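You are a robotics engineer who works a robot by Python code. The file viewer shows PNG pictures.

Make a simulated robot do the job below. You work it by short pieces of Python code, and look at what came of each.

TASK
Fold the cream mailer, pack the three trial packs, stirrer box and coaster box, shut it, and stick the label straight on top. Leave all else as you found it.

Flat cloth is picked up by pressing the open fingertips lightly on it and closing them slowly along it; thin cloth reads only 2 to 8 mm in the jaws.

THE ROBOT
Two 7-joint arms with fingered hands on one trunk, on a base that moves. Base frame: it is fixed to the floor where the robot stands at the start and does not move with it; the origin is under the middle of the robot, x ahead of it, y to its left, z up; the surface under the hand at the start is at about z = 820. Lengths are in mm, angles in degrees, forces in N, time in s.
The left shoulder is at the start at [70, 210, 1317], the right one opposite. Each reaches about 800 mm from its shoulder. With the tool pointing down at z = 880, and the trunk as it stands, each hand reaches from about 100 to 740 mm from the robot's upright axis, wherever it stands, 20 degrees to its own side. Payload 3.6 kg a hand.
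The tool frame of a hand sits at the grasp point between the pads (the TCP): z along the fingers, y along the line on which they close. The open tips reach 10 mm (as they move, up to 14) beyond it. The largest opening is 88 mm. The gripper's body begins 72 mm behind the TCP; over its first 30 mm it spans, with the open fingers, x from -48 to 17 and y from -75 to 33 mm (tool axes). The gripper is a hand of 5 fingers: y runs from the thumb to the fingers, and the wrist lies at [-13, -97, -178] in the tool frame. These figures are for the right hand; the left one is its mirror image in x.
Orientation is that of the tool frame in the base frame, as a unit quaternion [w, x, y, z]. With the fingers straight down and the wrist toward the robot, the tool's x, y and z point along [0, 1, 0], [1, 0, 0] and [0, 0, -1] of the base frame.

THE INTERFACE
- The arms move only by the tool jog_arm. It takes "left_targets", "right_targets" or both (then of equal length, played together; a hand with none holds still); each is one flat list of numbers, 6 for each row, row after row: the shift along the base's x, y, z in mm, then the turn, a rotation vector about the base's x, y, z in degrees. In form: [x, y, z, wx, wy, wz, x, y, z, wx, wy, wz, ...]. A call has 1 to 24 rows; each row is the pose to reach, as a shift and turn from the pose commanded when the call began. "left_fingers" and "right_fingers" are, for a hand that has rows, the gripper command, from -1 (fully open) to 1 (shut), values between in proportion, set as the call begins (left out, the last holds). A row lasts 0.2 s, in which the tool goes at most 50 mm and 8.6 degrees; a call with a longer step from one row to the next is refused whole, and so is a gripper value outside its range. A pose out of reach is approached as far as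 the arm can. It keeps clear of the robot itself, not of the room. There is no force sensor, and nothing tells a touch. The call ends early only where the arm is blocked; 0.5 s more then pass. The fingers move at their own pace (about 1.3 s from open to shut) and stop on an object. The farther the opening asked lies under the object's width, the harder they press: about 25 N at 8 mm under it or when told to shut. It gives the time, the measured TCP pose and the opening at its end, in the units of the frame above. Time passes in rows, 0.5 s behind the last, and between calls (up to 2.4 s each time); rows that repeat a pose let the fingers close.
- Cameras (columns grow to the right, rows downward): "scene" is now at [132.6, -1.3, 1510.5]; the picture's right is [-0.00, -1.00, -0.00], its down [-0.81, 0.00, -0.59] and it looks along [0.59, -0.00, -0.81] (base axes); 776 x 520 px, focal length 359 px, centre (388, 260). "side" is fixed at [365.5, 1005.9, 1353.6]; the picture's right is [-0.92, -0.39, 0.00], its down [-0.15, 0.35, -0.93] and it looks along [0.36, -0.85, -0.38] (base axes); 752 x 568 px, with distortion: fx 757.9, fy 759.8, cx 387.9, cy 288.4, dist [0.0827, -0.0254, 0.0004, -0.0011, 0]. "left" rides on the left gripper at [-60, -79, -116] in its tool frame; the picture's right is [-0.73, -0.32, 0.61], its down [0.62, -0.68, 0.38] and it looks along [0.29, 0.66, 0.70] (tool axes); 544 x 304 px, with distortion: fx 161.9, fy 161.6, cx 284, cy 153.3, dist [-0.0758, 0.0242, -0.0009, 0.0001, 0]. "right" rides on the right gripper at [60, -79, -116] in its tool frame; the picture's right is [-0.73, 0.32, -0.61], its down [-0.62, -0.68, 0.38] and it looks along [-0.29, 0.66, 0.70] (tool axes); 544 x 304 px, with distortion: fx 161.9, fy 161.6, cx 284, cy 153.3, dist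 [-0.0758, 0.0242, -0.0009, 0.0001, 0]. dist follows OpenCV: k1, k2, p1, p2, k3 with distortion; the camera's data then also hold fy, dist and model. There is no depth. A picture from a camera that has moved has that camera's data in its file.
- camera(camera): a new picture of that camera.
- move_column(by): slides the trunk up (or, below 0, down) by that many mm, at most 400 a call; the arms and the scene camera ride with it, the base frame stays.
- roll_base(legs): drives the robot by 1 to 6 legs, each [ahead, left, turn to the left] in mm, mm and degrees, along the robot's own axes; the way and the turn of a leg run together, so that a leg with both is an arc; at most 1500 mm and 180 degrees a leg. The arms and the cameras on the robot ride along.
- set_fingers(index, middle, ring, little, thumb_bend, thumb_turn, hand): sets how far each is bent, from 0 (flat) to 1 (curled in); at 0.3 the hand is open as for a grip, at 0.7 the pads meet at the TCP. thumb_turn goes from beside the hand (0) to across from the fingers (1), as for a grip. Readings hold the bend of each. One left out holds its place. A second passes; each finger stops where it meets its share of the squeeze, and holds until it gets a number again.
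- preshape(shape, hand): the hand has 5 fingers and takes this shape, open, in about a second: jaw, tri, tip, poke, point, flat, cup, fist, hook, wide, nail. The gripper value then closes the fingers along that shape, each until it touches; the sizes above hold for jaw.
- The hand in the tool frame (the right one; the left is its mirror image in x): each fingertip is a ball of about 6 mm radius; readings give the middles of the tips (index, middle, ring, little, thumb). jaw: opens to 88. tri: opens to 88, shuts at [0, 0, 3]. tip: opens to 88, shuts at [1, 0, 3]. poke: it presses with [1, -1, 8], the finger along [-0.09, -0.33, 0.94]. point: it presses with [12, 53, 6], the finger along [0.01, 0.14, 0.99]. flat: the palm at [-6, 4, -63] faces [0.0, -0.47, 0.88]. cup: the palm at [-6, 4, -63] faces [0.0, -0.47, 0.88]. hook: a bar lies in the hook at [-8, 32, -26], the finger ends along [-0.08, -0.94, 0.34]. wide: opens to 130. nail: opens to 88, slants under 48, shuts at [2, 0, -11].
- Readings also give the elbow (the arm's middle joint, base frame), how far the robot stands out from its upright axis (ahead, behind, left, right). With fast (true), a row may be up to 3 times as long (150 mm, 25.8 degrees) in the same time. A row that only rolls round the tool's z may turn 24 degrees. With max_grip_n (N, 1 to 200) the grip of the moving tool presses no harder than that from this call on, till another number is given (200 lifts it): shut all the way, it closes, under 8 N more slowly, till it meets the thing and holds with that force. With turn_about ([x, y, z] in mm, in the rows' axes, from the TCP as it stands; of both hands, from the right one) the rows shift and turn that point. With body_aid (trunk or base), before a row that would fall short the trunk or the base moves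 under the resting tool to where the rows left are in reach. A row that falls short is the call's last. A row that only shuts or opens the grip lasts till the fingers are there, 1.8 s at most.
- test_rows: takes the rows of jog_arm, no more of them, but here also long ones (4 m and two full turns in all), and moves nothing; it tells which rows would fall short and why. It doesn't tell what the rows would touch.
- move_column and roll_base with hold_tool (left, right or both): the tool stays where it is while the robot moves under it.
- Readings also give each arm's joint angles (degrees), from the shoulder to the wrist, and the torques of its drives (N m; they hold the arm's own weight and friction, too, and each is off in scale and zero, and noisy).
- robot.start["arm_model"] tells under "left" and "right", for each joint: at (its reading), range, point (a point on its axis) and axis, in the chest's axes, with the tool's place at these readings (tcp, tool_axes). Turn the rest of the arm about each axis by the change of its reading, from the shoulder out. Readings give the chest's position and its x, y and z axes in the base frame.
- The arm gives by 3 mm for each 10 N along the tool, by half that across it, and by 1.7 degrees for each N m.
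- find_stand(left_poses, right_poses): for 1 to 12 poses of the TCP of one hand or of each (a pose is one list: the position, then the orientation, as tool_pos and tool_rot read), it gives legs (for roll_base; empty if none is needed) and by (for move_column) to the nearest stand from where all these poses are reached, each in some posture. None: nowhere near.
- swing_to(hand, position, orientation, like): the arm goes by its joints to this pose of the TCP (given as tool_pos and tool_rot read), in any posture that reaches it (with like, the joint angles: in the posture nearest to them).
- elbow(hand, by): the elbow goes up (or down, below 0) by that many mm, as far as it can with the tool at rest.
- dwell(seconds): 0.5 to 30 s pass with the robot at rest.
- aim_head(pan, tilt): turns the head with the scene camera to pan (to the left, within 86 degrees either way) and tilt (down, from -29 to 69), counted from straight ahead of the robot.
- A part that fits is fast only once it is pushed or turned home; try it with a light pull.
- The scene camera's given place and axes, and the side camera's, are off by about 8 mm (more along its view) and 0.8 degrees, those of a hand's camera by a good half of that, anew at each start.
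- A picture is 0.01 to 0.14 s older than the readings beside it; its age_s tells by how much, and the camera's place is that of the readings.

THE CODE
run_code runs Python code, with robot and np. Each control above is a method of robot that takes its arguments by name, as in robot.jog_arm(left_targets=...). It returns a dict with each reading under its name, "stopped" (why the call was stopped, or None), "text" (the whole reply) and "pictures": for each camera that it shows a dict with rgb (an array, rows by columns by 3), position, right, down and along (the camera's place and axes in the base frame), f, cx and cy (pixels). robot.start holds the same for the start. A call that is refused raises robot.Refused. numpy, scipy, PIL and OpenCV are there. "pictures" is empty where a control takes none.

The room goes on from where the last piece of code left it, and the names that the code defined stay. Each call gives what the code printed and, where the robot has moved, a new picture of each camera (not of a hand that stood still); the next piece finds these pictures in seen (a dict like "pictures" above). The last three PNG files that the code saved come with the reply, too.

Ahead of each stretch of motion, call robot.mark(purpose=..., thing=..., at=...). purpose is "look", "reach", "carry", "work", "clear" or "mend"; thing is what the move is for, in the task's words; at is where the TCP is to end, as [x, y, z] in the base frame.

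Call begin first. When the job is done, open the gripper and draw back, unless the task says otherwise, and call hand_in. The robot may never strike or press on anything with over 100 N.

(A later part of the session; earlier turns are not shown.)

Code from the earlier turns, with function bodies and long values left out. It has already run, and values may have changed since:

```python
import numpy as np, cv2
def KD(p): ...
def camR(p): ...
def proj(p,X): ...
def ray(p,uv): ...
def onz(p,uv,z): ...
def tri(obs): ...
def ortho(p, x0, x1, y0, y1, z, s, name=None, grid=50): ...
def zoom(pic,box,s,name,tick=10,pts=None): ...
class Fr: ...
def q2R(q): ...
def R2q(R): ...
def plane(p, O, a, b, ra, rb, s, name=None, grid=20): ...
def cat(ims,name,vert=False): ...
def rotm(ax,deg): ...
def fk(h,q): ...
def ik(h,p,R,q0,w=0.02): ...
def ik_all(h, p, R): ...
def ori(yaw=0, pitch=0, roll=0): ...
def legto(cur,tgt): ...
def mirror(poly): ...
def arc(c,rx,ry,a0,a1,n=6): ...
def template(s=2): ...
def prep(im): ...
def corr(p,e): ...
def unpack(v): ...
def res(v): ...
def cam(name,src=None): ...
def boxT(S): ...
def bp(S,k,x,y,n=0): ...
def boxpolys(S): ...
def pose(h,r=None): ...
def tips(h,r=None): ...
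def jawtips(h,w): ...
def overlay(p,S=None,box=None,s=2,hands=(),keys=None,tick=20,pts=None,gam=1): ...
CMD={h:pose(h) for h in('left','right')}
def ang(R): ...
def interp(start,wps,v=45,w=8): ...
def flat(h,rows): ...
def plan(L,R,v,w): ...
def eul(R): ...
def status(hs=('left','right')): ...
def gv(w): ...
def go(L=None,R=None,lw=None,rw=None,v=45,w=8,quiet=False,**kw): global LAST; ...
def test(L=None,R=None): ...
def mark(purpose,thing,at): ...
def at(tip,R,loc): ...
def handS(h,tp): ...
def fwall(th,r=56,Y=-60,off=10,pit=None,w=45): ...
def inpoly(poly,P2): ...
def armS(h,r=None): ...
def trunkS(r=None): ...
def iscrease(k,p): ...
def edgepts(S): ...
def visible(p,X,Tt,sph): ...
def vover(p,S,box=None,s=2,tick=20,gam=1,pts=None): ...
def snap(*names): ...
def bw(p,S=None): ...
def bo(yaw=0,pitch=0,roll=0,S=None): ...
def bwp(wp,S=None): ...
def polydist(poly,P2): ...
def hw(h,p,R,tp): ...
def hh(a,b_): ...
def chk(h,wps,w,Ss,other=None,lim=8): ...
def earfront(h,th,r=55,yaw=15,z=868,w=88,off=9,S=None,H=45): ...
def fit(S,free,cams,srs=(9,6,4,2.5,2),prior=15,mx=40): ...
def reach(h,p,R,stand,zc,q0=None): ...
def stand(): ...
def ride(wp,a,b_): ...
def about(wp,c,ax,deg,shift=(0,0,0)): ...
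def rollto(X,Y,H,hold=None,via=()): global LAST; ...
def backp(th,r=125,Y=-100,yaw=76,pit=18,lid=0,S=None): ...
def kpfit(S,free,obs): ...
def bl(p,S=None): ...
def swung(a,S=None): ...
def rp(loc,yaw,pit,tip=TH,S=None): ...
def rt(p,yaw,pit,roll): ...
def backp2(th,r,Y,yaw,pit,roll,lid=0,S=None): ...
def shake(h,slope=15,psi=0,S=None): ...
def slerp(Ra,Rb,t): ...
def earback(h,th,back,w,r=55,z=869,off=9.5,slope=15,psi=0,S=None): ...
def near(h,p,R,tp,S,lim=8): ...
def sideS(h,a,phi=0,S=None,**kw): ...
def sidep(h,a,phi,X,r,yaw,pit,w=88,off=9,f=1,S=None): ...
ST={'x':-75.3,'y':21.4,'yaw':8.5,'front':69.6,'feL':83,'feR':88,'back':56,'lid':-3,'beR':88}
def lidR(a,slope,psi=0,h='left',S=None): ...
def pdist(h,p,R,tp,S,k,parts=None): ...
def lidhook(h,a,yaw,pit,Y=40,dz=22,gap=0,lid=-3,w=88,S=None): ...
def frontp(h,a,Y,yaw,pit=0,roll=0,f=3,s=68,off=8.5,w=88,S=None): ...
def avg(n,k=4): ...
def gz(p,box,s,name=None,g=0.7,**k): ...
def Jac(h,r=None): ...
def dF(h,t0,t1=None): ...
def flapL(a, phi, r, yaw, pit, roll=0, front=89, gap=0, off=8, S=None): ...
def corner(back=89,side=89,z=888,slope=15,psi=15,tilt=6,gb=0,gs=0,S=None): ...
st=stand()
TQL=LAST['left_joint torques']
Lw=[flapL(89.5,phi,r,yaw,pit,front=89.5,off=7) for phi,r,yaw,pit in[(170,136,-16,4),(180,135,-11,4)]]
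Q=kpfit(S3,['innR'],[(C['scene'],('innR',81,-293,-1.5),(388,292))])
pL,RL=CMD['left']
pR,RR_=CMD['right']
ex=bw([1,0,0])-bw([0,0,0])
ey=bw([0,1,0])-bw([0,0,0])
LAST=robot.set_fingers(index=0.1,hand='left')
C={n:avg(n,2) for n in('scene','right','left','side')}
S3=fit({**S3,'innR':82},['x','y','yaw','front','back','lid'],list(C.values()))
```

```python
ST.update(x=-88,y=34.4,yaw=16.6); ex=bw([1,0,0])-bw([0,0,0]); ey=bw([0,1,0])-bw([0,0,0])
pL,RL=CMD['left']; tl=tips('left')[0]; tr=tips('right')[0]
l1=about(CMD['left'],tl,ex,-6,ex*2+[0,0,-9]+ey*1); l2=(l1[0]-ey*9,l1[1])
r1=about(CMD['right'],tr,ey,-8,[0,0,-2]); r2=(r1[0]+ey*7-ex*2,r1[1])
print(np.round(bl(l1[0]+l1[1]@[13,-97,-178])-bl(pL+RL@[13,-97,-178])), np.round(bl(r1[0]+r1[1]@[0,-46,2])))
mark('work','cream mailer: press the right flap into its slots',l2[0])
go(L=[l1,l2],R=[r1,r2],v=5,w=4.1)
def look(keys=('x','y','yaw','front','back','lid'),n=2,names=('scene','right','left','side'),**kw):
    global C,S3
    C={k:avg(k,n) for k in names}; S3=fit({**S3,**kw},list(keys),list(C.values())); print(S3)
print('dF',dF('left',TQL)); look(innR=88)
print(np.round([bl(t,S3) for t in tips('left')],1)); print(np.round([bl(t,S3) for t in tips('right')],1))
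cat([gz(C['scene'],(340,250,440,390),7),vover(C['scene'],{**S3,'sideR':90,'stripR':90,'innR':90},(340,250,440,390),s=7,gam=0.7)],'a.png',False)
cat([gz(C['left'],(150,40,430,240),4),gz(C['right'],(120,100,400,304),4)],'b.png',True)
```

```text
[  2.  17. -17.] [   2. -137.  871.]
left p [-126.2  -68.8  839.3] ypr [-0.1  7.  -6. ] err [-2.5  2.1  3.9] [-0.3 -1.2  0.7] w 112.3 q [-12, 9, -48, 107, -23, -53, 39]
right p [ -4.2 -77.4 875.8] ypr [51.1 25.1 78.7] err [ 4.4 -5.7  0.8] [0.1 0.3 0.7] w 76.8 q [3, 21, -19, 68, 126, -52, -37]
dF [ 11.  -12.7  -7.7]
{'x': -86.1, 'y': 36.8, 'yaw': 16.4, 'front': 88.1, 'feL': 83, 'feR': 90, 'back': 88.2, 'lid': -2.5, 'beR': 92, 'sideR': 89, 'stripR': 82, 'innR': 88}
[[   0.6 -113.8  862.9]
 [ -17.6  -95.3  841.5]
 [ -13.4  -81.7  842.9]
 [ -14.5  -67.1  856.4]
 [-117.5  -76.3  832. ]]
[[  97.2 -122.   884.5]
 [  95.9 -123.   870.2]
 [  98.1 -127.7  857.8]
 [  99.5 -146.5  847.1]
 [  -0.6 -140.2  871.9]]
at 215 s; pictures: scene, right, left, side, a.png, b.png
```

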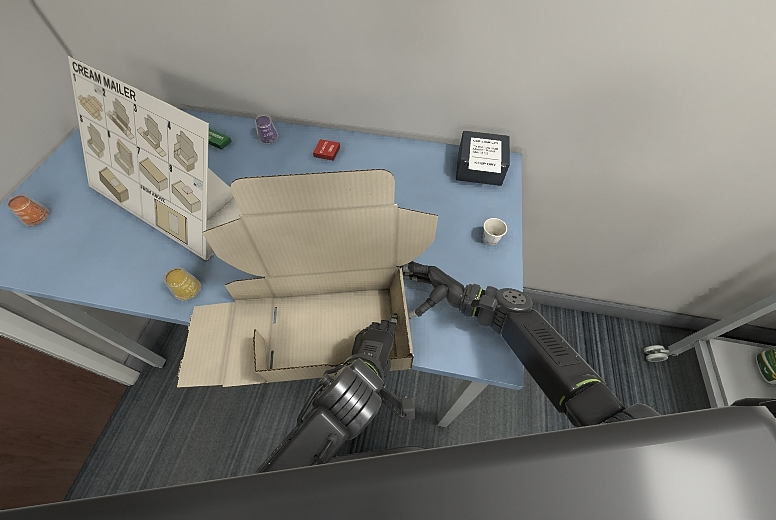

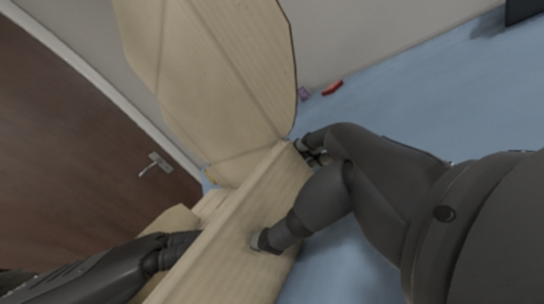

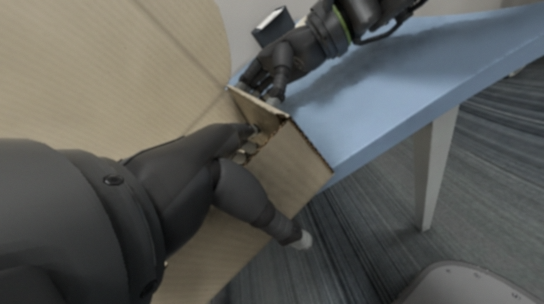

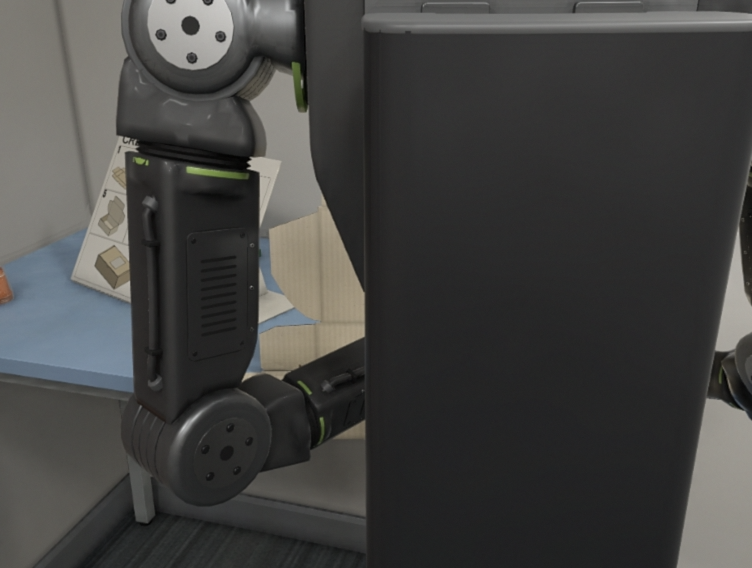

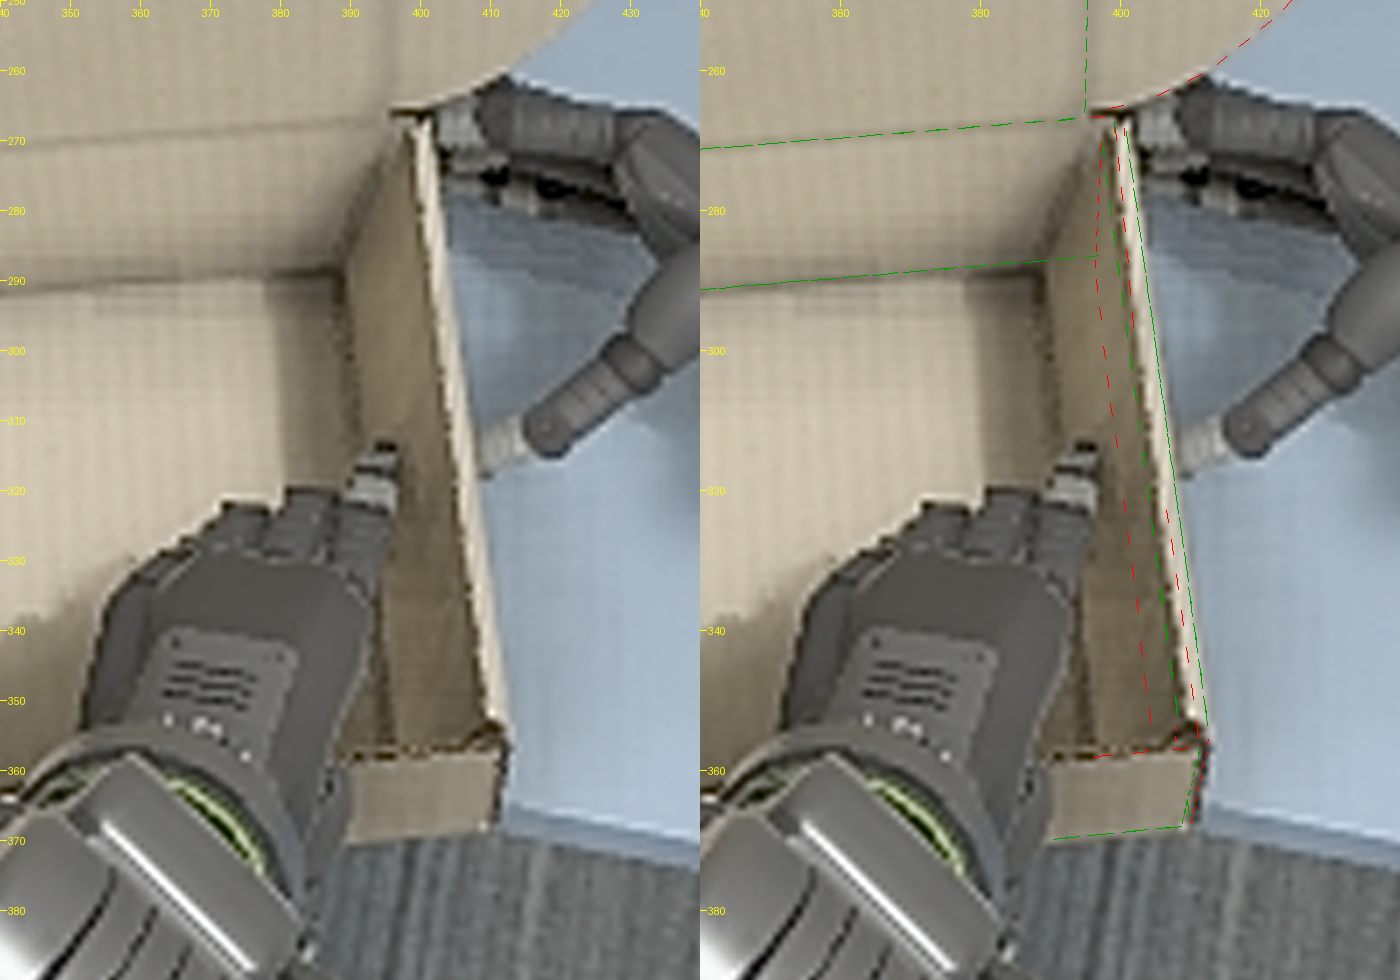

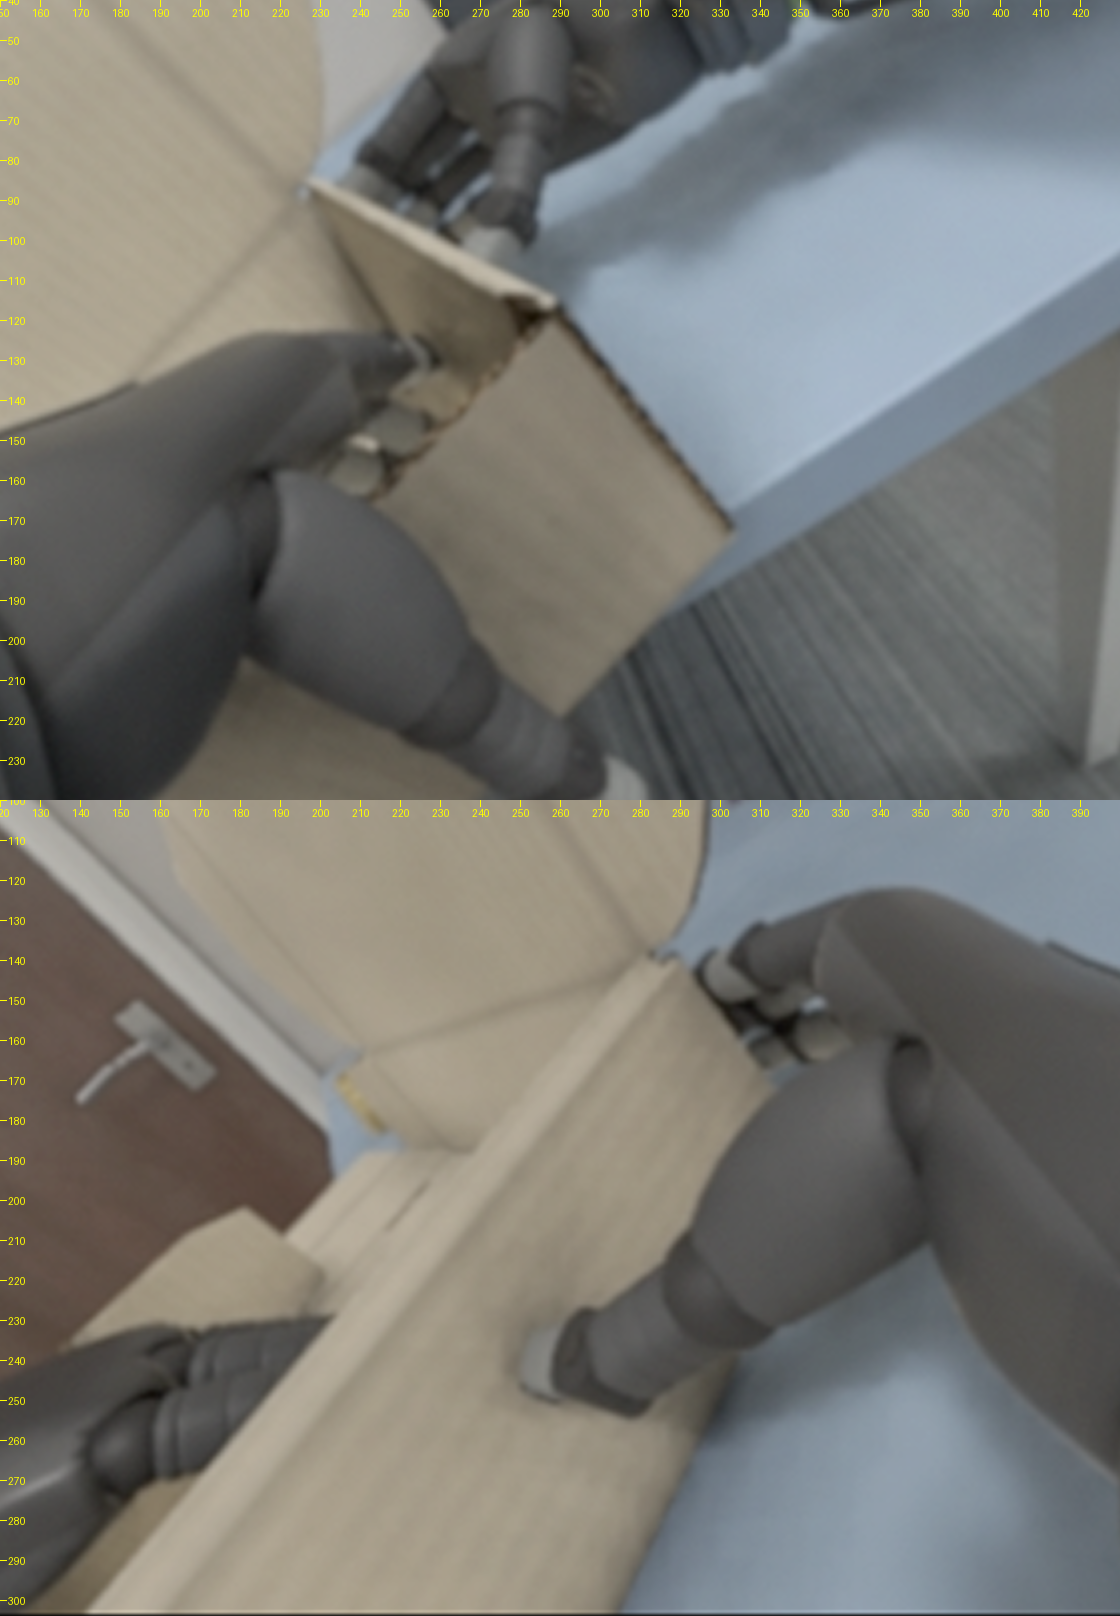

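```python
ST.update(x=-86.5,y=36,yaw=16.5); ex=bw([1,0,0])-bw([0,0,0]); ey=bw([0,1,0])-bw([0,0,0]); RB=rotm([0,0,1],ST['yaw'])
def dz2R(d,zh,S=None):
    d=np.array(d,float);d/=np.linalg.norm(d); z=np.array(zh,float); z-=d*(z@d); z/=np.linalg.norm(z); return rotm([0,0,1],(S or ST)['yaw'])@np.c_[np.cross(d,z),d,z]
print(np.round(RB.T@CMD['right'][1],2))
def tpv(T,R,w): return at(bw(T),R,jawtips('right',w)[4]),R
RA=dz2R((0.97,-0.22,0.05),(0.2,0.95,-0.3))
PA=[tpv((0,-141,874),RA,84)]
RBs=[dz2R((0.93,-0.2,0.3),(0.3,0.9,-0.3)),dz2R((0.62,-0.02,0.78),(0.42,0.85,-0.3)),dz2R((0.3,0.5,0.81),(0.2,0.8,-0.55)),bo(82,32),bo(82,12),bo(82,0)]
Ts=[(2,-141,877),(4,-141,880),(5,-141,882),(6,-141,878),(6,-141,868),(6,-141,855)]
PB=[tpv(T,R,34) for T,R in zip(Ts,RBs)]
SS={**sideS('right',90,163),'stripR':80,'innR':83,'front':89,'back':88}
pL,RL=CMD['left']; lrel=(pL+ey*6+[0,0,4]-ex*5,RL); tl=np.array(LAST['left_fingertips']); tl[0]=[-6.8,69.6,-10]
print(np.round([bl(t) for t in lrel[0]+tl@RL.T]))
oth=(*lrel,tl)
chk('right',interp(CMD['right'],PA),84,SS,other=oth)
chk('right',PB[:1]+interp(PB[0],PB[1:]),34,SS,other=oth)
q=LAST['right_joint angles']
for wp in PA+PB:
    m,q=reach('right',*wp,st,1316,q); print(round(m),q)
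test(R=PA+PB)
```

```text
[[-0.11  0.98 -0.14]
 [ 0.17  0.16  0.97]
 [ 0.98  0.09 -0.18]]
[[  -7. -111.  857.]
 [ -20.  -92.  841.]
 [ -16.  -78.  842.]
 [ -17.  -64.  856.]
 [-120.  -71.  833.]]
0 [ -5 -80 876] ['back:index--4', 'feR:thumb--5', 'beR:index+-4', 'sideR:thumb--6', 'innR:index+6'] | hands thumb/index 14
1 [ -2 -89 876] ['back:index-8', 'feR:thumb--2', 'beR:thumb-2', 'sideR:thumb--3'] | hands thumb/index 17
2 [  1 -97 877] ['feR:thumb-2', 'beR:thumb-2', 'sideR:thumb-0'] | hands thumb/index 21
0 [-23 -99 885] ['feR:thumb-3', 'beR:thumb-1', 'sideR:thumb-0'] | hands thumb/index 22
1 [-24 -99 887] ['feR:thumb-3', 'beR:thumb-1', 'sideR:thumb--0', 'stripR:index-6'] | hands thumb/index 22
2 [-25 -98 890] ['feR:thumb-3', 'beR:thumb-1', 'sideR:thumb--0', 'stripR:index-6'] | hands thumb/index 22
3 [-27 -98 893] ['feR:thumb-3', 'beR:thumb-1', 'sideR:thumb--0', 'stripR:index-8'] | hands thumb/index 22
4 [-28 -97 896] ['feR:thumb-4', 'beR:thumb-0', 'sideR:thumb--0'] | hands thumb/index 23
5 [-29 -97 899] ['feR:thumb-4', 'beR:thumb-0', 'sideR:thumb-0'] | hands thumb/index 23
6 [-31 -95 899] ['feR:thumb-4', 'beR:thumb-0', 'sideR:thumb-0'] | hands thumb/index 23
7 [-33 -93 900] ['feR:thumb-4', 'beR:thumb-1', 'sideR:thumb-0'] | hands thumb/index 24
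8 [-35 -91 901] ['feR:thumb-5', 'beR:thumb-0', 'sideR:thumb-0', 'stripR:ring-8'] | hands thumb/index 24
9 [-36 -89 901] ['feR:thumb-5', 'beR:thumb-0', 'sideR:thumb-0'] | hands thumb/index 24
10 [-38 -87 902] ['feR:thumb-5', 'beR:thumb--0', 'sideR:thumb-0'] | hands thumb/index 24
11 [-40 -85 899] ['feR:thumb-5', 'beR:thumb-0', 'sideR:thumb-0', 'stripR:ring-7', 'innR:ring-7'] | hands thumb/index 24
12 [-41 -83 897] ['feR:thumb-6', 'beR:thumb-0', 'sideR:thumb-0', 'stripR:ring-7', 'innR:ring-7'] | hands thumb/index 24
13 [-42 -81 895] ['feR:thumb-6', 'beR:thumb-0', 'sideR:thumb-0'] | hands index/index 21
14 [-43 -79 892] ['feR:thumb-6', 'beR:thumb--0', 'sideR:thumb-0'] | hands index/index 18
15 [-44 -78 886] ['feR:thumb-6', 'beR:thumb--0', 'sideR:thumb-0'] | hands index/index 15
16 [-44 -77 881] ['feR:thumb-6', 'beR:thumb--0', 'sideR:thumb-0'] | hands index/index 12
17 [-44 -76 875] ['feR:thumb-6', 'beR:thumb--0', 'sideR:thumb-0'] | hands index/index 11
18 [-44 -75 866] ['feR:thumb-6', 'beR:thumb--0', 'sideR:thumb-0'] | hands index/index 10
19 [-44 -75 857] ['feR:thumb-6', 'beR:thumb--0', 'sideR:thumb-0', 'stripR:thumb-5', 'innR:ring-6'] | hands index/index 10
36 [-14, 13, -5, 89, 104, -32, -24]
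30 [-19, 7, 0, 90, 115, -38, -51]
23 [-15, 5, 3, 81, 130, -58, -95]
21 [-5, 24, -15, 83, 125, -60, -102]
32 [8, 38, -36, 93, 108, -49, -87]
42 [28, 45, -63, 100, 85, -39, -54]
39 [38, 43, -75, 99, 70, -42, -35]
every row is in reach
right fingertips at the last pose, as now bent (base frame): [[629.0, 125.0, 854.0], [634.0, 112.0, 853.0], [638.0, 98.0, 856.0], [640.0, 85.0, 872.0], [536.0, 94.0, 855.0]]
at 217 s; pictures: scene, side
```

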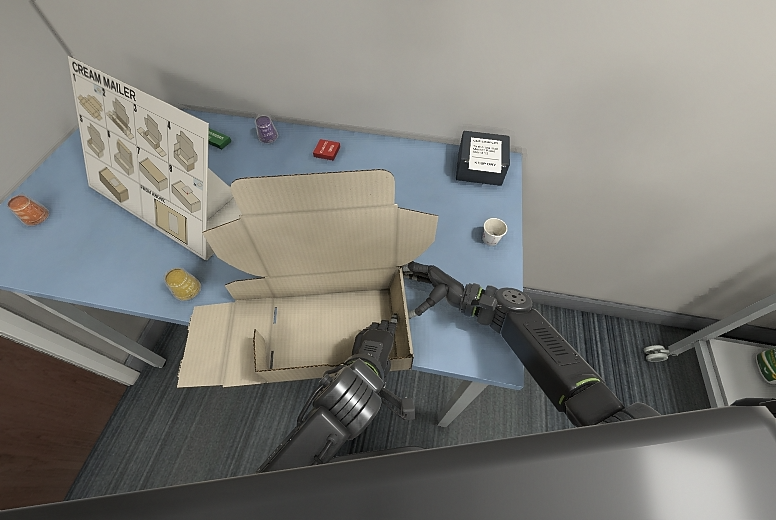

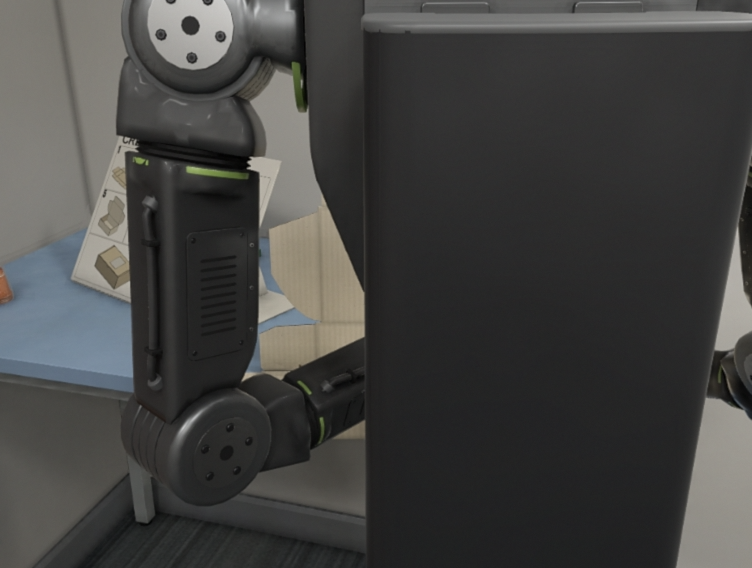

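```python
lrel=(pL+ey*9.5+[0,0,4]-ex*4,RL)
PA=[tpv((-1,-139.5,873),CMD['right'][1],86),tpv((0,-140,874),RA,86)]
mark('reach','cream mailer: grip the right double wall',PB[-1][0])
go(L=[(*lrel,6)],R=[(*PA[0],5),PA[1]])
print(np.round([bl(t) for t in tips('right')],1))
go(R=[(*tpv((1,-140,876),RBs[0],34),9)],rw=34)
print(LAST['right_bend'],np.array(LAST['right_fingertips']))
print('dF',dF('left',TQL)); look(innR=82)
print(np.round([bl(t,S3) for t in tips('left')],1)); print(np.round([bl(t,S3) for t in tips('right')],1))
cat([gz(C['scene'],(340,250,460,390),6),vover(C['scene'],S3,(340,250,460,390),s=6,gam=0.7)],'a.png',False)
```

```text
left p [-130.8  -62.7  840.4] ypr [-0.6  5.9 -5.7] err [-0.5  0.2  1. ] [ 0.  -0.1  0.1] w 107.4 q [-12, 10, -48, 109, -21, -54, 38]
right p [  2.  -97.2 876.4] ypr [13.5  9.9 72.8] err [-0.1 -1.2 -0.4] [ 0.2 -0.   0.4] w 77.5 q [-12, 22, -15, 88, 122, -24, -33]
[[  93.2 -158.8  882.9]
 [  96.2 -164.   869.1]
 [  95.6 -170.4  857.4]
 [  89.1 -189.3  849. ]
 [   1.9 -142.3  873.3]]
right p [-24.8 -97.4 884.1] ypr [46.1 44.4 64.8] err [-0.8  1.   0.5] [-0.   0.1  0.2] w 29.2 q [-18, 11, -5, 89, 124, -34, -56]
[0.61, 0.57, 0.54, 0.54, 0.6, 1.0] [[  5.3  16.1   2.1]
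 [ -9.1  20.8   1.8]
 [-22.6  23.8   0.1]
 [-33.7  25.2 -10.3]
 [  0.9 -12.9   0.3]]
dF [ 1.5 -5.2 -2. ]
{'x': -79.3, 'y': 39.5, 'yaw': 12.7, 'front': 86.5, 'feL': 83, 'feR': 90, 'back': 87.4, 'lid': -1.8, 'beR': 92, 'sideR': 89, 'stripR': 82, 'innR': 82}
[[  -6.9 -105.3  856.9]
 [ -22.   -90.7  841.6]
 [ -18.6  -76.9  843.1]
 [ -20.1  -62.5  856.8]
 [-120.5  -79.1  832.6]]
[[  37.6 -143.8  893.1]
 [  45.3 -149.9  881.5]
 [  50.9 -156.7  870.7]
 [  52.5 -170.4  864.3]
 [  10.8 -143.2  881. ]]
at 220 s; pictures: scene, right, left, side, a.png
```

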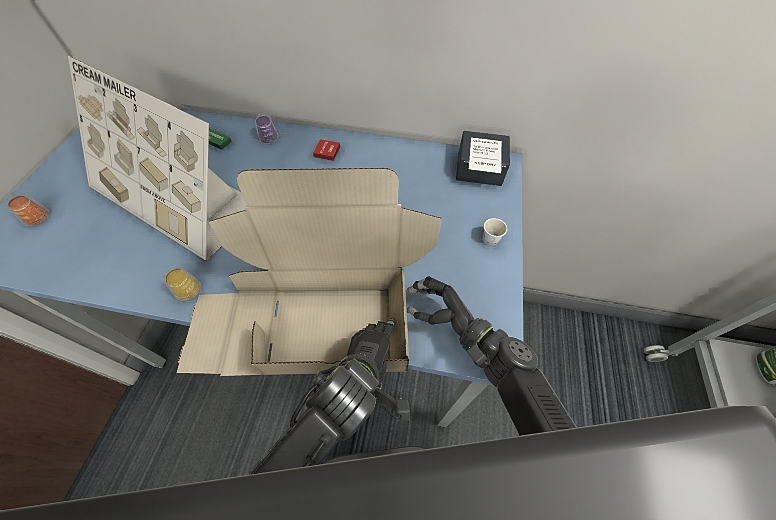

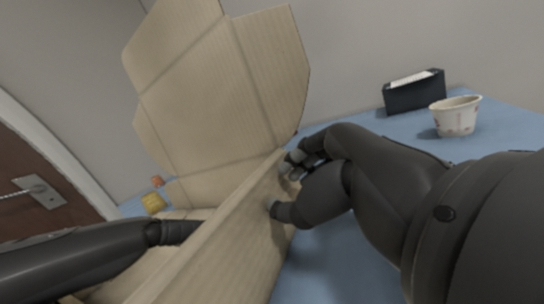

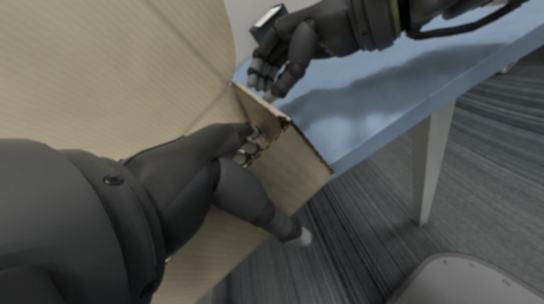

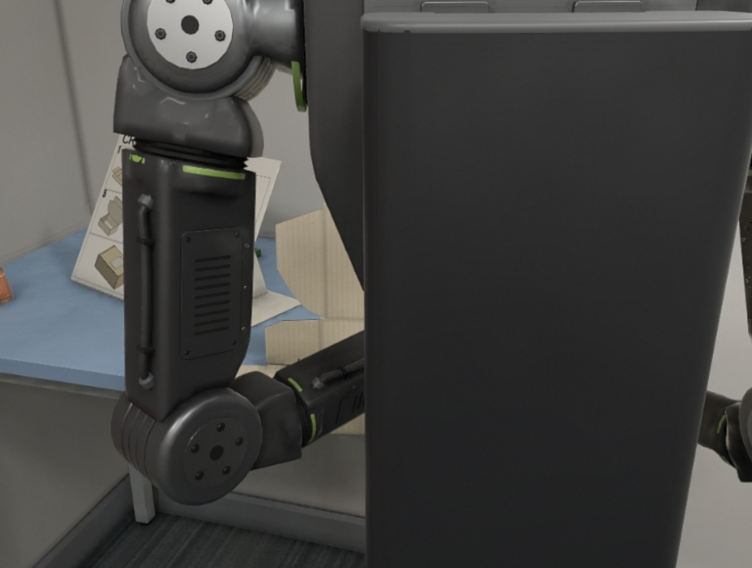

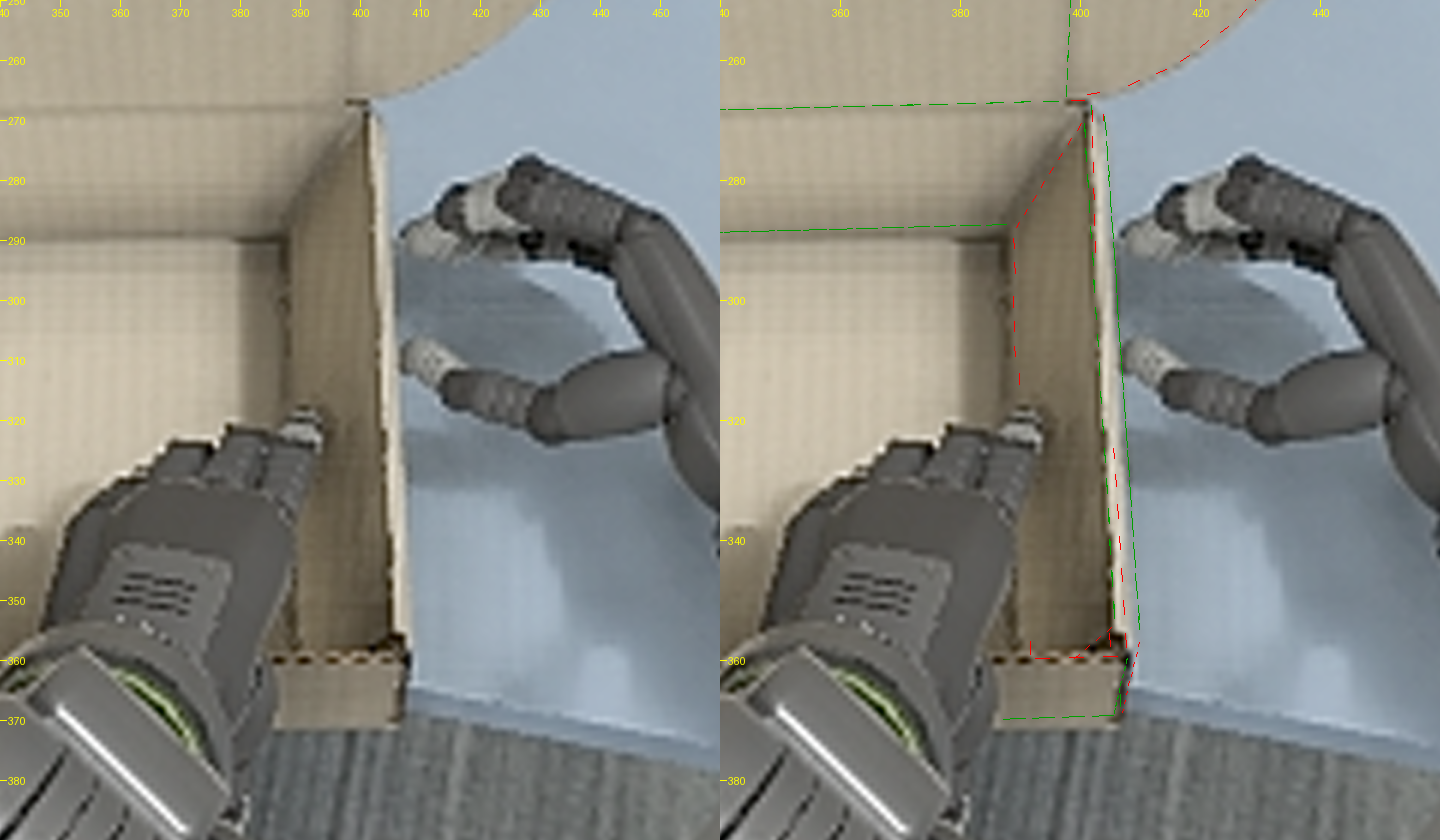

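```python
ST.update(x=-79.3,y=39.5,yaw=12.7); ex=bw([1,0,0])-bw([0,0,0]); ey=bw([0,1,0])-bw([0,0,0])
RBs=[dz2R((0.62,-0.04,0.78),(0.42,0.85,-0.3)),dz2R((0.3,0.5,0.81),(0.2,0.8,-0.55)),bo(84,32),bo(84,12),bo(84,0)]
Ts=[(5,-141.5,881),(7,-141,883),(8,-141,879),(8,-141,868),(8,-141,853)]
PB=[tpv(T,R,38) for T,R in zip(Ts,RBs)]
oth=(*pose('left'),np.array(LAST['left_fingertips']))
chk('right',PB,38,{**S3,'innR':81},other=oth)
go(R=PB,rw=38,v=12)
print(LAST['right_bend'],np.array(LAST['right_fingertips']))
print('dF',dF('left',TQL)); look(innR=82)
print(np.round([bl(t,S3) for t in tips('left')],1)); print(np.round([bl(t,S3) for t in tips('right')],1))
cat([gz(C['scene'],(340,250,460,390),6),vover(C['scene'],S3,(340,250,460,390),s=6,gam=0.7)],'a.png',False)
cat([gz(C['left'],(150,40,430,240),4),gz(C['right'],(120,70,400,274),4)],'b.png',True)
```

```text
0 [-28 -97 901] ['beR:thumb-6', 'sideR:thumb--1'] | hands thumb/index 29
1 [-37 -84 905] ['beR:thumb-5', 'sideR:thumb--1'] | hands thumb/index 30
2 [-43 -76 894] ['beR:thumb-5', 'sideR:thumb--1'] | hands index/index 21
3 [-43 -72 875] ['beR:thumb-5', 'sideR:thumb--1'] | hands index/index 12
4 [-43 -71 855] ['beR:thumb-5', 'sideR:thumb--1', 'stripR:thumb-2'] | hands index/index 9
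right p [-42.6 -71.8 854.1] ypr [97.   0.1  0.1] err [ 0.8 -0.3 -1. ] [0.1 0.1 0.3] w 37.9 q [15, 31, -42, 98, 58, -61, -46]
[0.53, 0.53, 0.53, 0.53, 0.53, 1.0] [[  5.7  25.2   3.1]
 [ -9.   25.2   3. ]
 [-23.6  25.5  -0.2]
 [-36.   27.4  -9.8]
 [ -0.2 -26.8   2.9]]
dF [-1.2 -3.7 -0.5]
{'x': -81.6, 'y': 37.1, 'yaw': 12.2, 'front': 88.5, 'feL': 83, 'feR': 90, 'back': 86.2, 'lid': -1.8, 'beR': 92, 'sideR': 89, 'stripR': 82, 'innR': 82}
[[  -2.9 -103.5  856.8]
 [ -18.2  -89.1  841.5]
 [ -14.8  -75.2  843. ]
 [ -16.5  -60.9  856.7]
 [-116.7  -78.3  832.5]]
[[  11.7  -89.   851. ]
 [  26.4  -90.4  851.1]
 [  40.9  -91.4  854.3]
 [  53.5  -90.6  863.9]
 [  12.9 -141.4  851.2]]
at 225 s; pictures: scene, right, side, a.png, b.png
```

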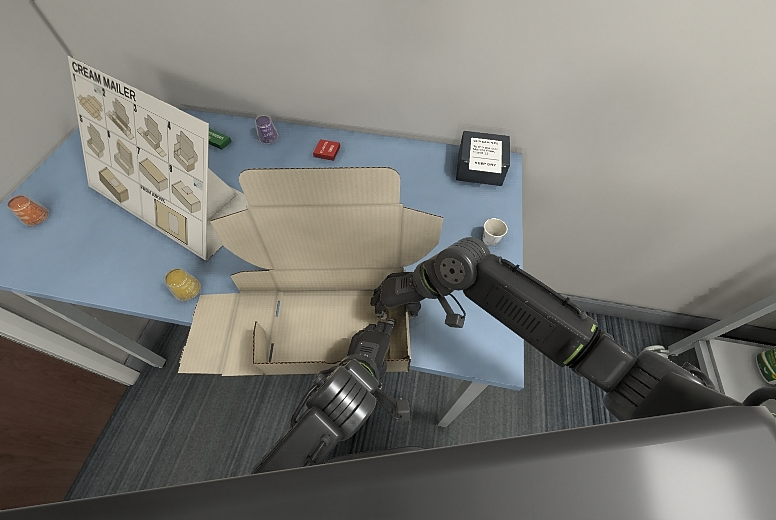

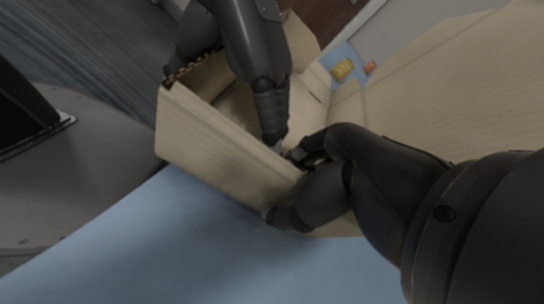

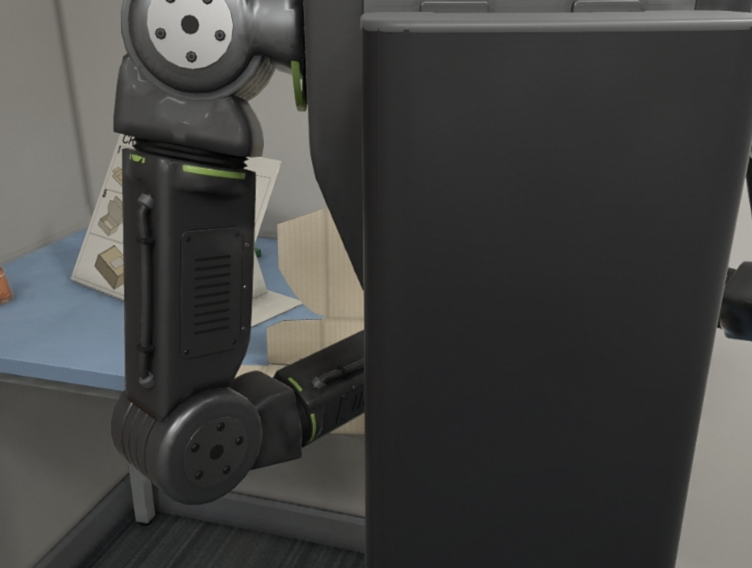

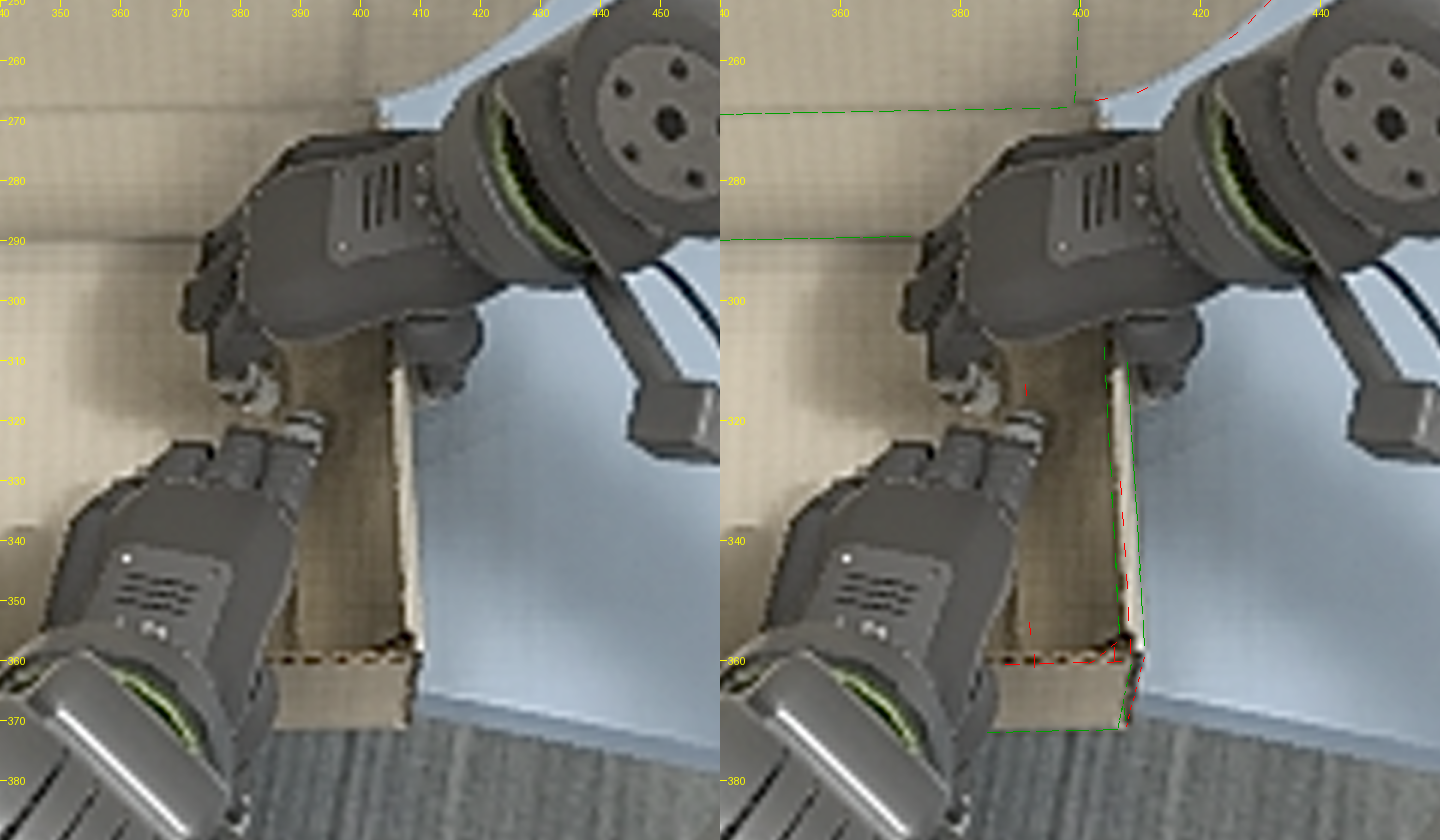

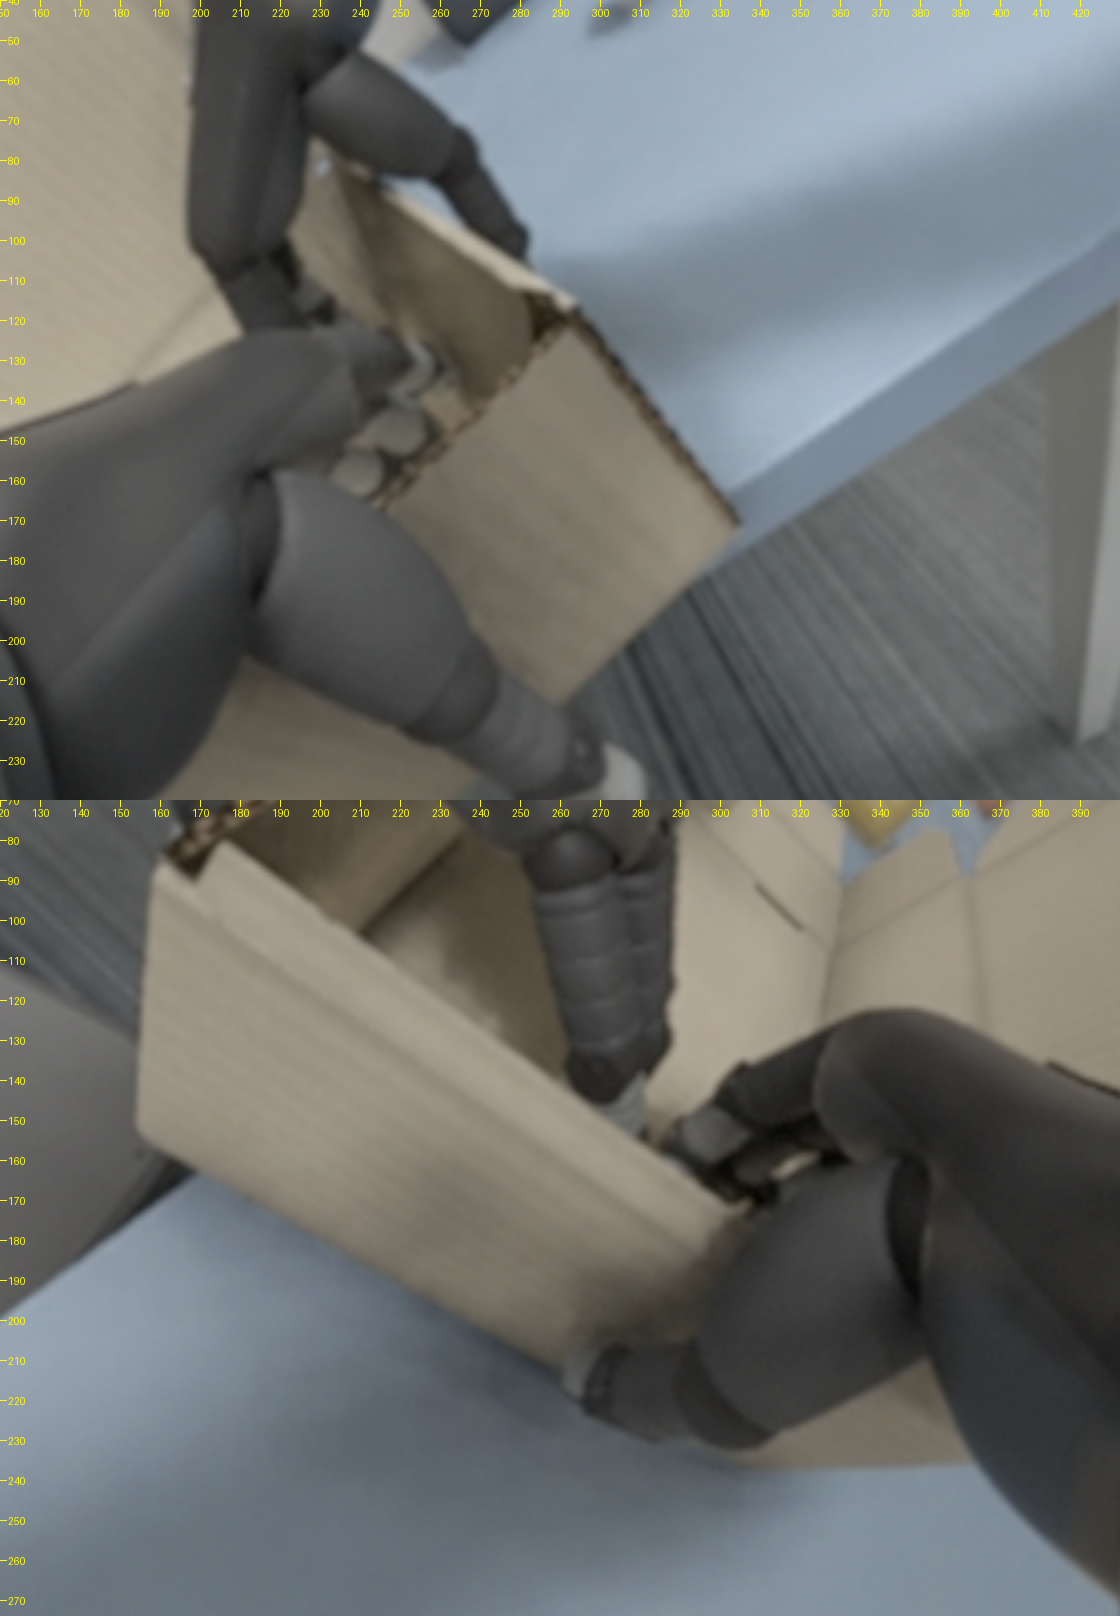

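```python
ST.update(x=-81.6,y=37.1,yaw=12.2); ex=bw([1,0,0])-bw([0,0,0]); ey=bw([0,1,0])-bw([0,0,0])
g=(bw([17,-126,851]),bo(90,0))
mark('work','cream mailer: squeeze the right flap into its slots',g[0])
go(R=[(*g,4),g,g,g],rw=0,max_grip_n=200)
print(LAST['right_bend'],np.array(LAST['right_fingertips']))
look(innR=86)
print(np.round([bl(t,S3) for t in tips('left')],1)); print(np.round([bl(t,S3) for t in tips('right')],1))
cat([gz(C['scene'],(340,250,460,390),6),vover(C['scene'],{**S3,'sideR':90,'stripR':90,'innR':90},(340,250,460,390),s=6,gam=0.7)],'a.png',False)
cat([gz(C['left'],(150,40,430,240),4),gz(C['right'],(120,70,400,274),4)],'b.png',True)
```

```text
right p [-39.1 -82.5 850. ] ypr [102.3   0.1   0.2] err [-0.8  0.  -1. ] [0.1 0.2 0.1] w 11.1 q [17, 32, -42, 96, 64, -63, -53]
[0.7, 0.7, 0.7, 0.7, 0.62, 1.0] [[  2.9   8.    1.6]
 [ -8.4   7.1   2. ]
 [-21.9   7.1  -1.8]
 [-35.9   6.8 -10. ]
 [  0.1  -9.9  -0.1]]
{'x': -72.2, 'y': 41.3, 'yaw': 10.6, 'front': 86.6, 'feL': 83, 'feR': 90, 'back': 87.6, 'lid': -2.6, 'beR': 92, 'sideR': 89, 'stripR': 82, 'innR': 86}
[[ -11.7 -109.1  855.3]
 [ -26.   -92.9  840.3]
 [ -23.   -79.   841.8]
 [ -25.   -64.6  855.4]
 [-124.8  -84.5  831.6]]
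[[   6.6 -119.8  848.4]
 [  17.9 -120.4  848. ]
 [  31.4 -120.   851.7]
 [  45.5 -119.9  859.9]
 [  10.  -137.6  850.1]]
at 227 s; pictures: scene, right, side, a.png, b.png
```

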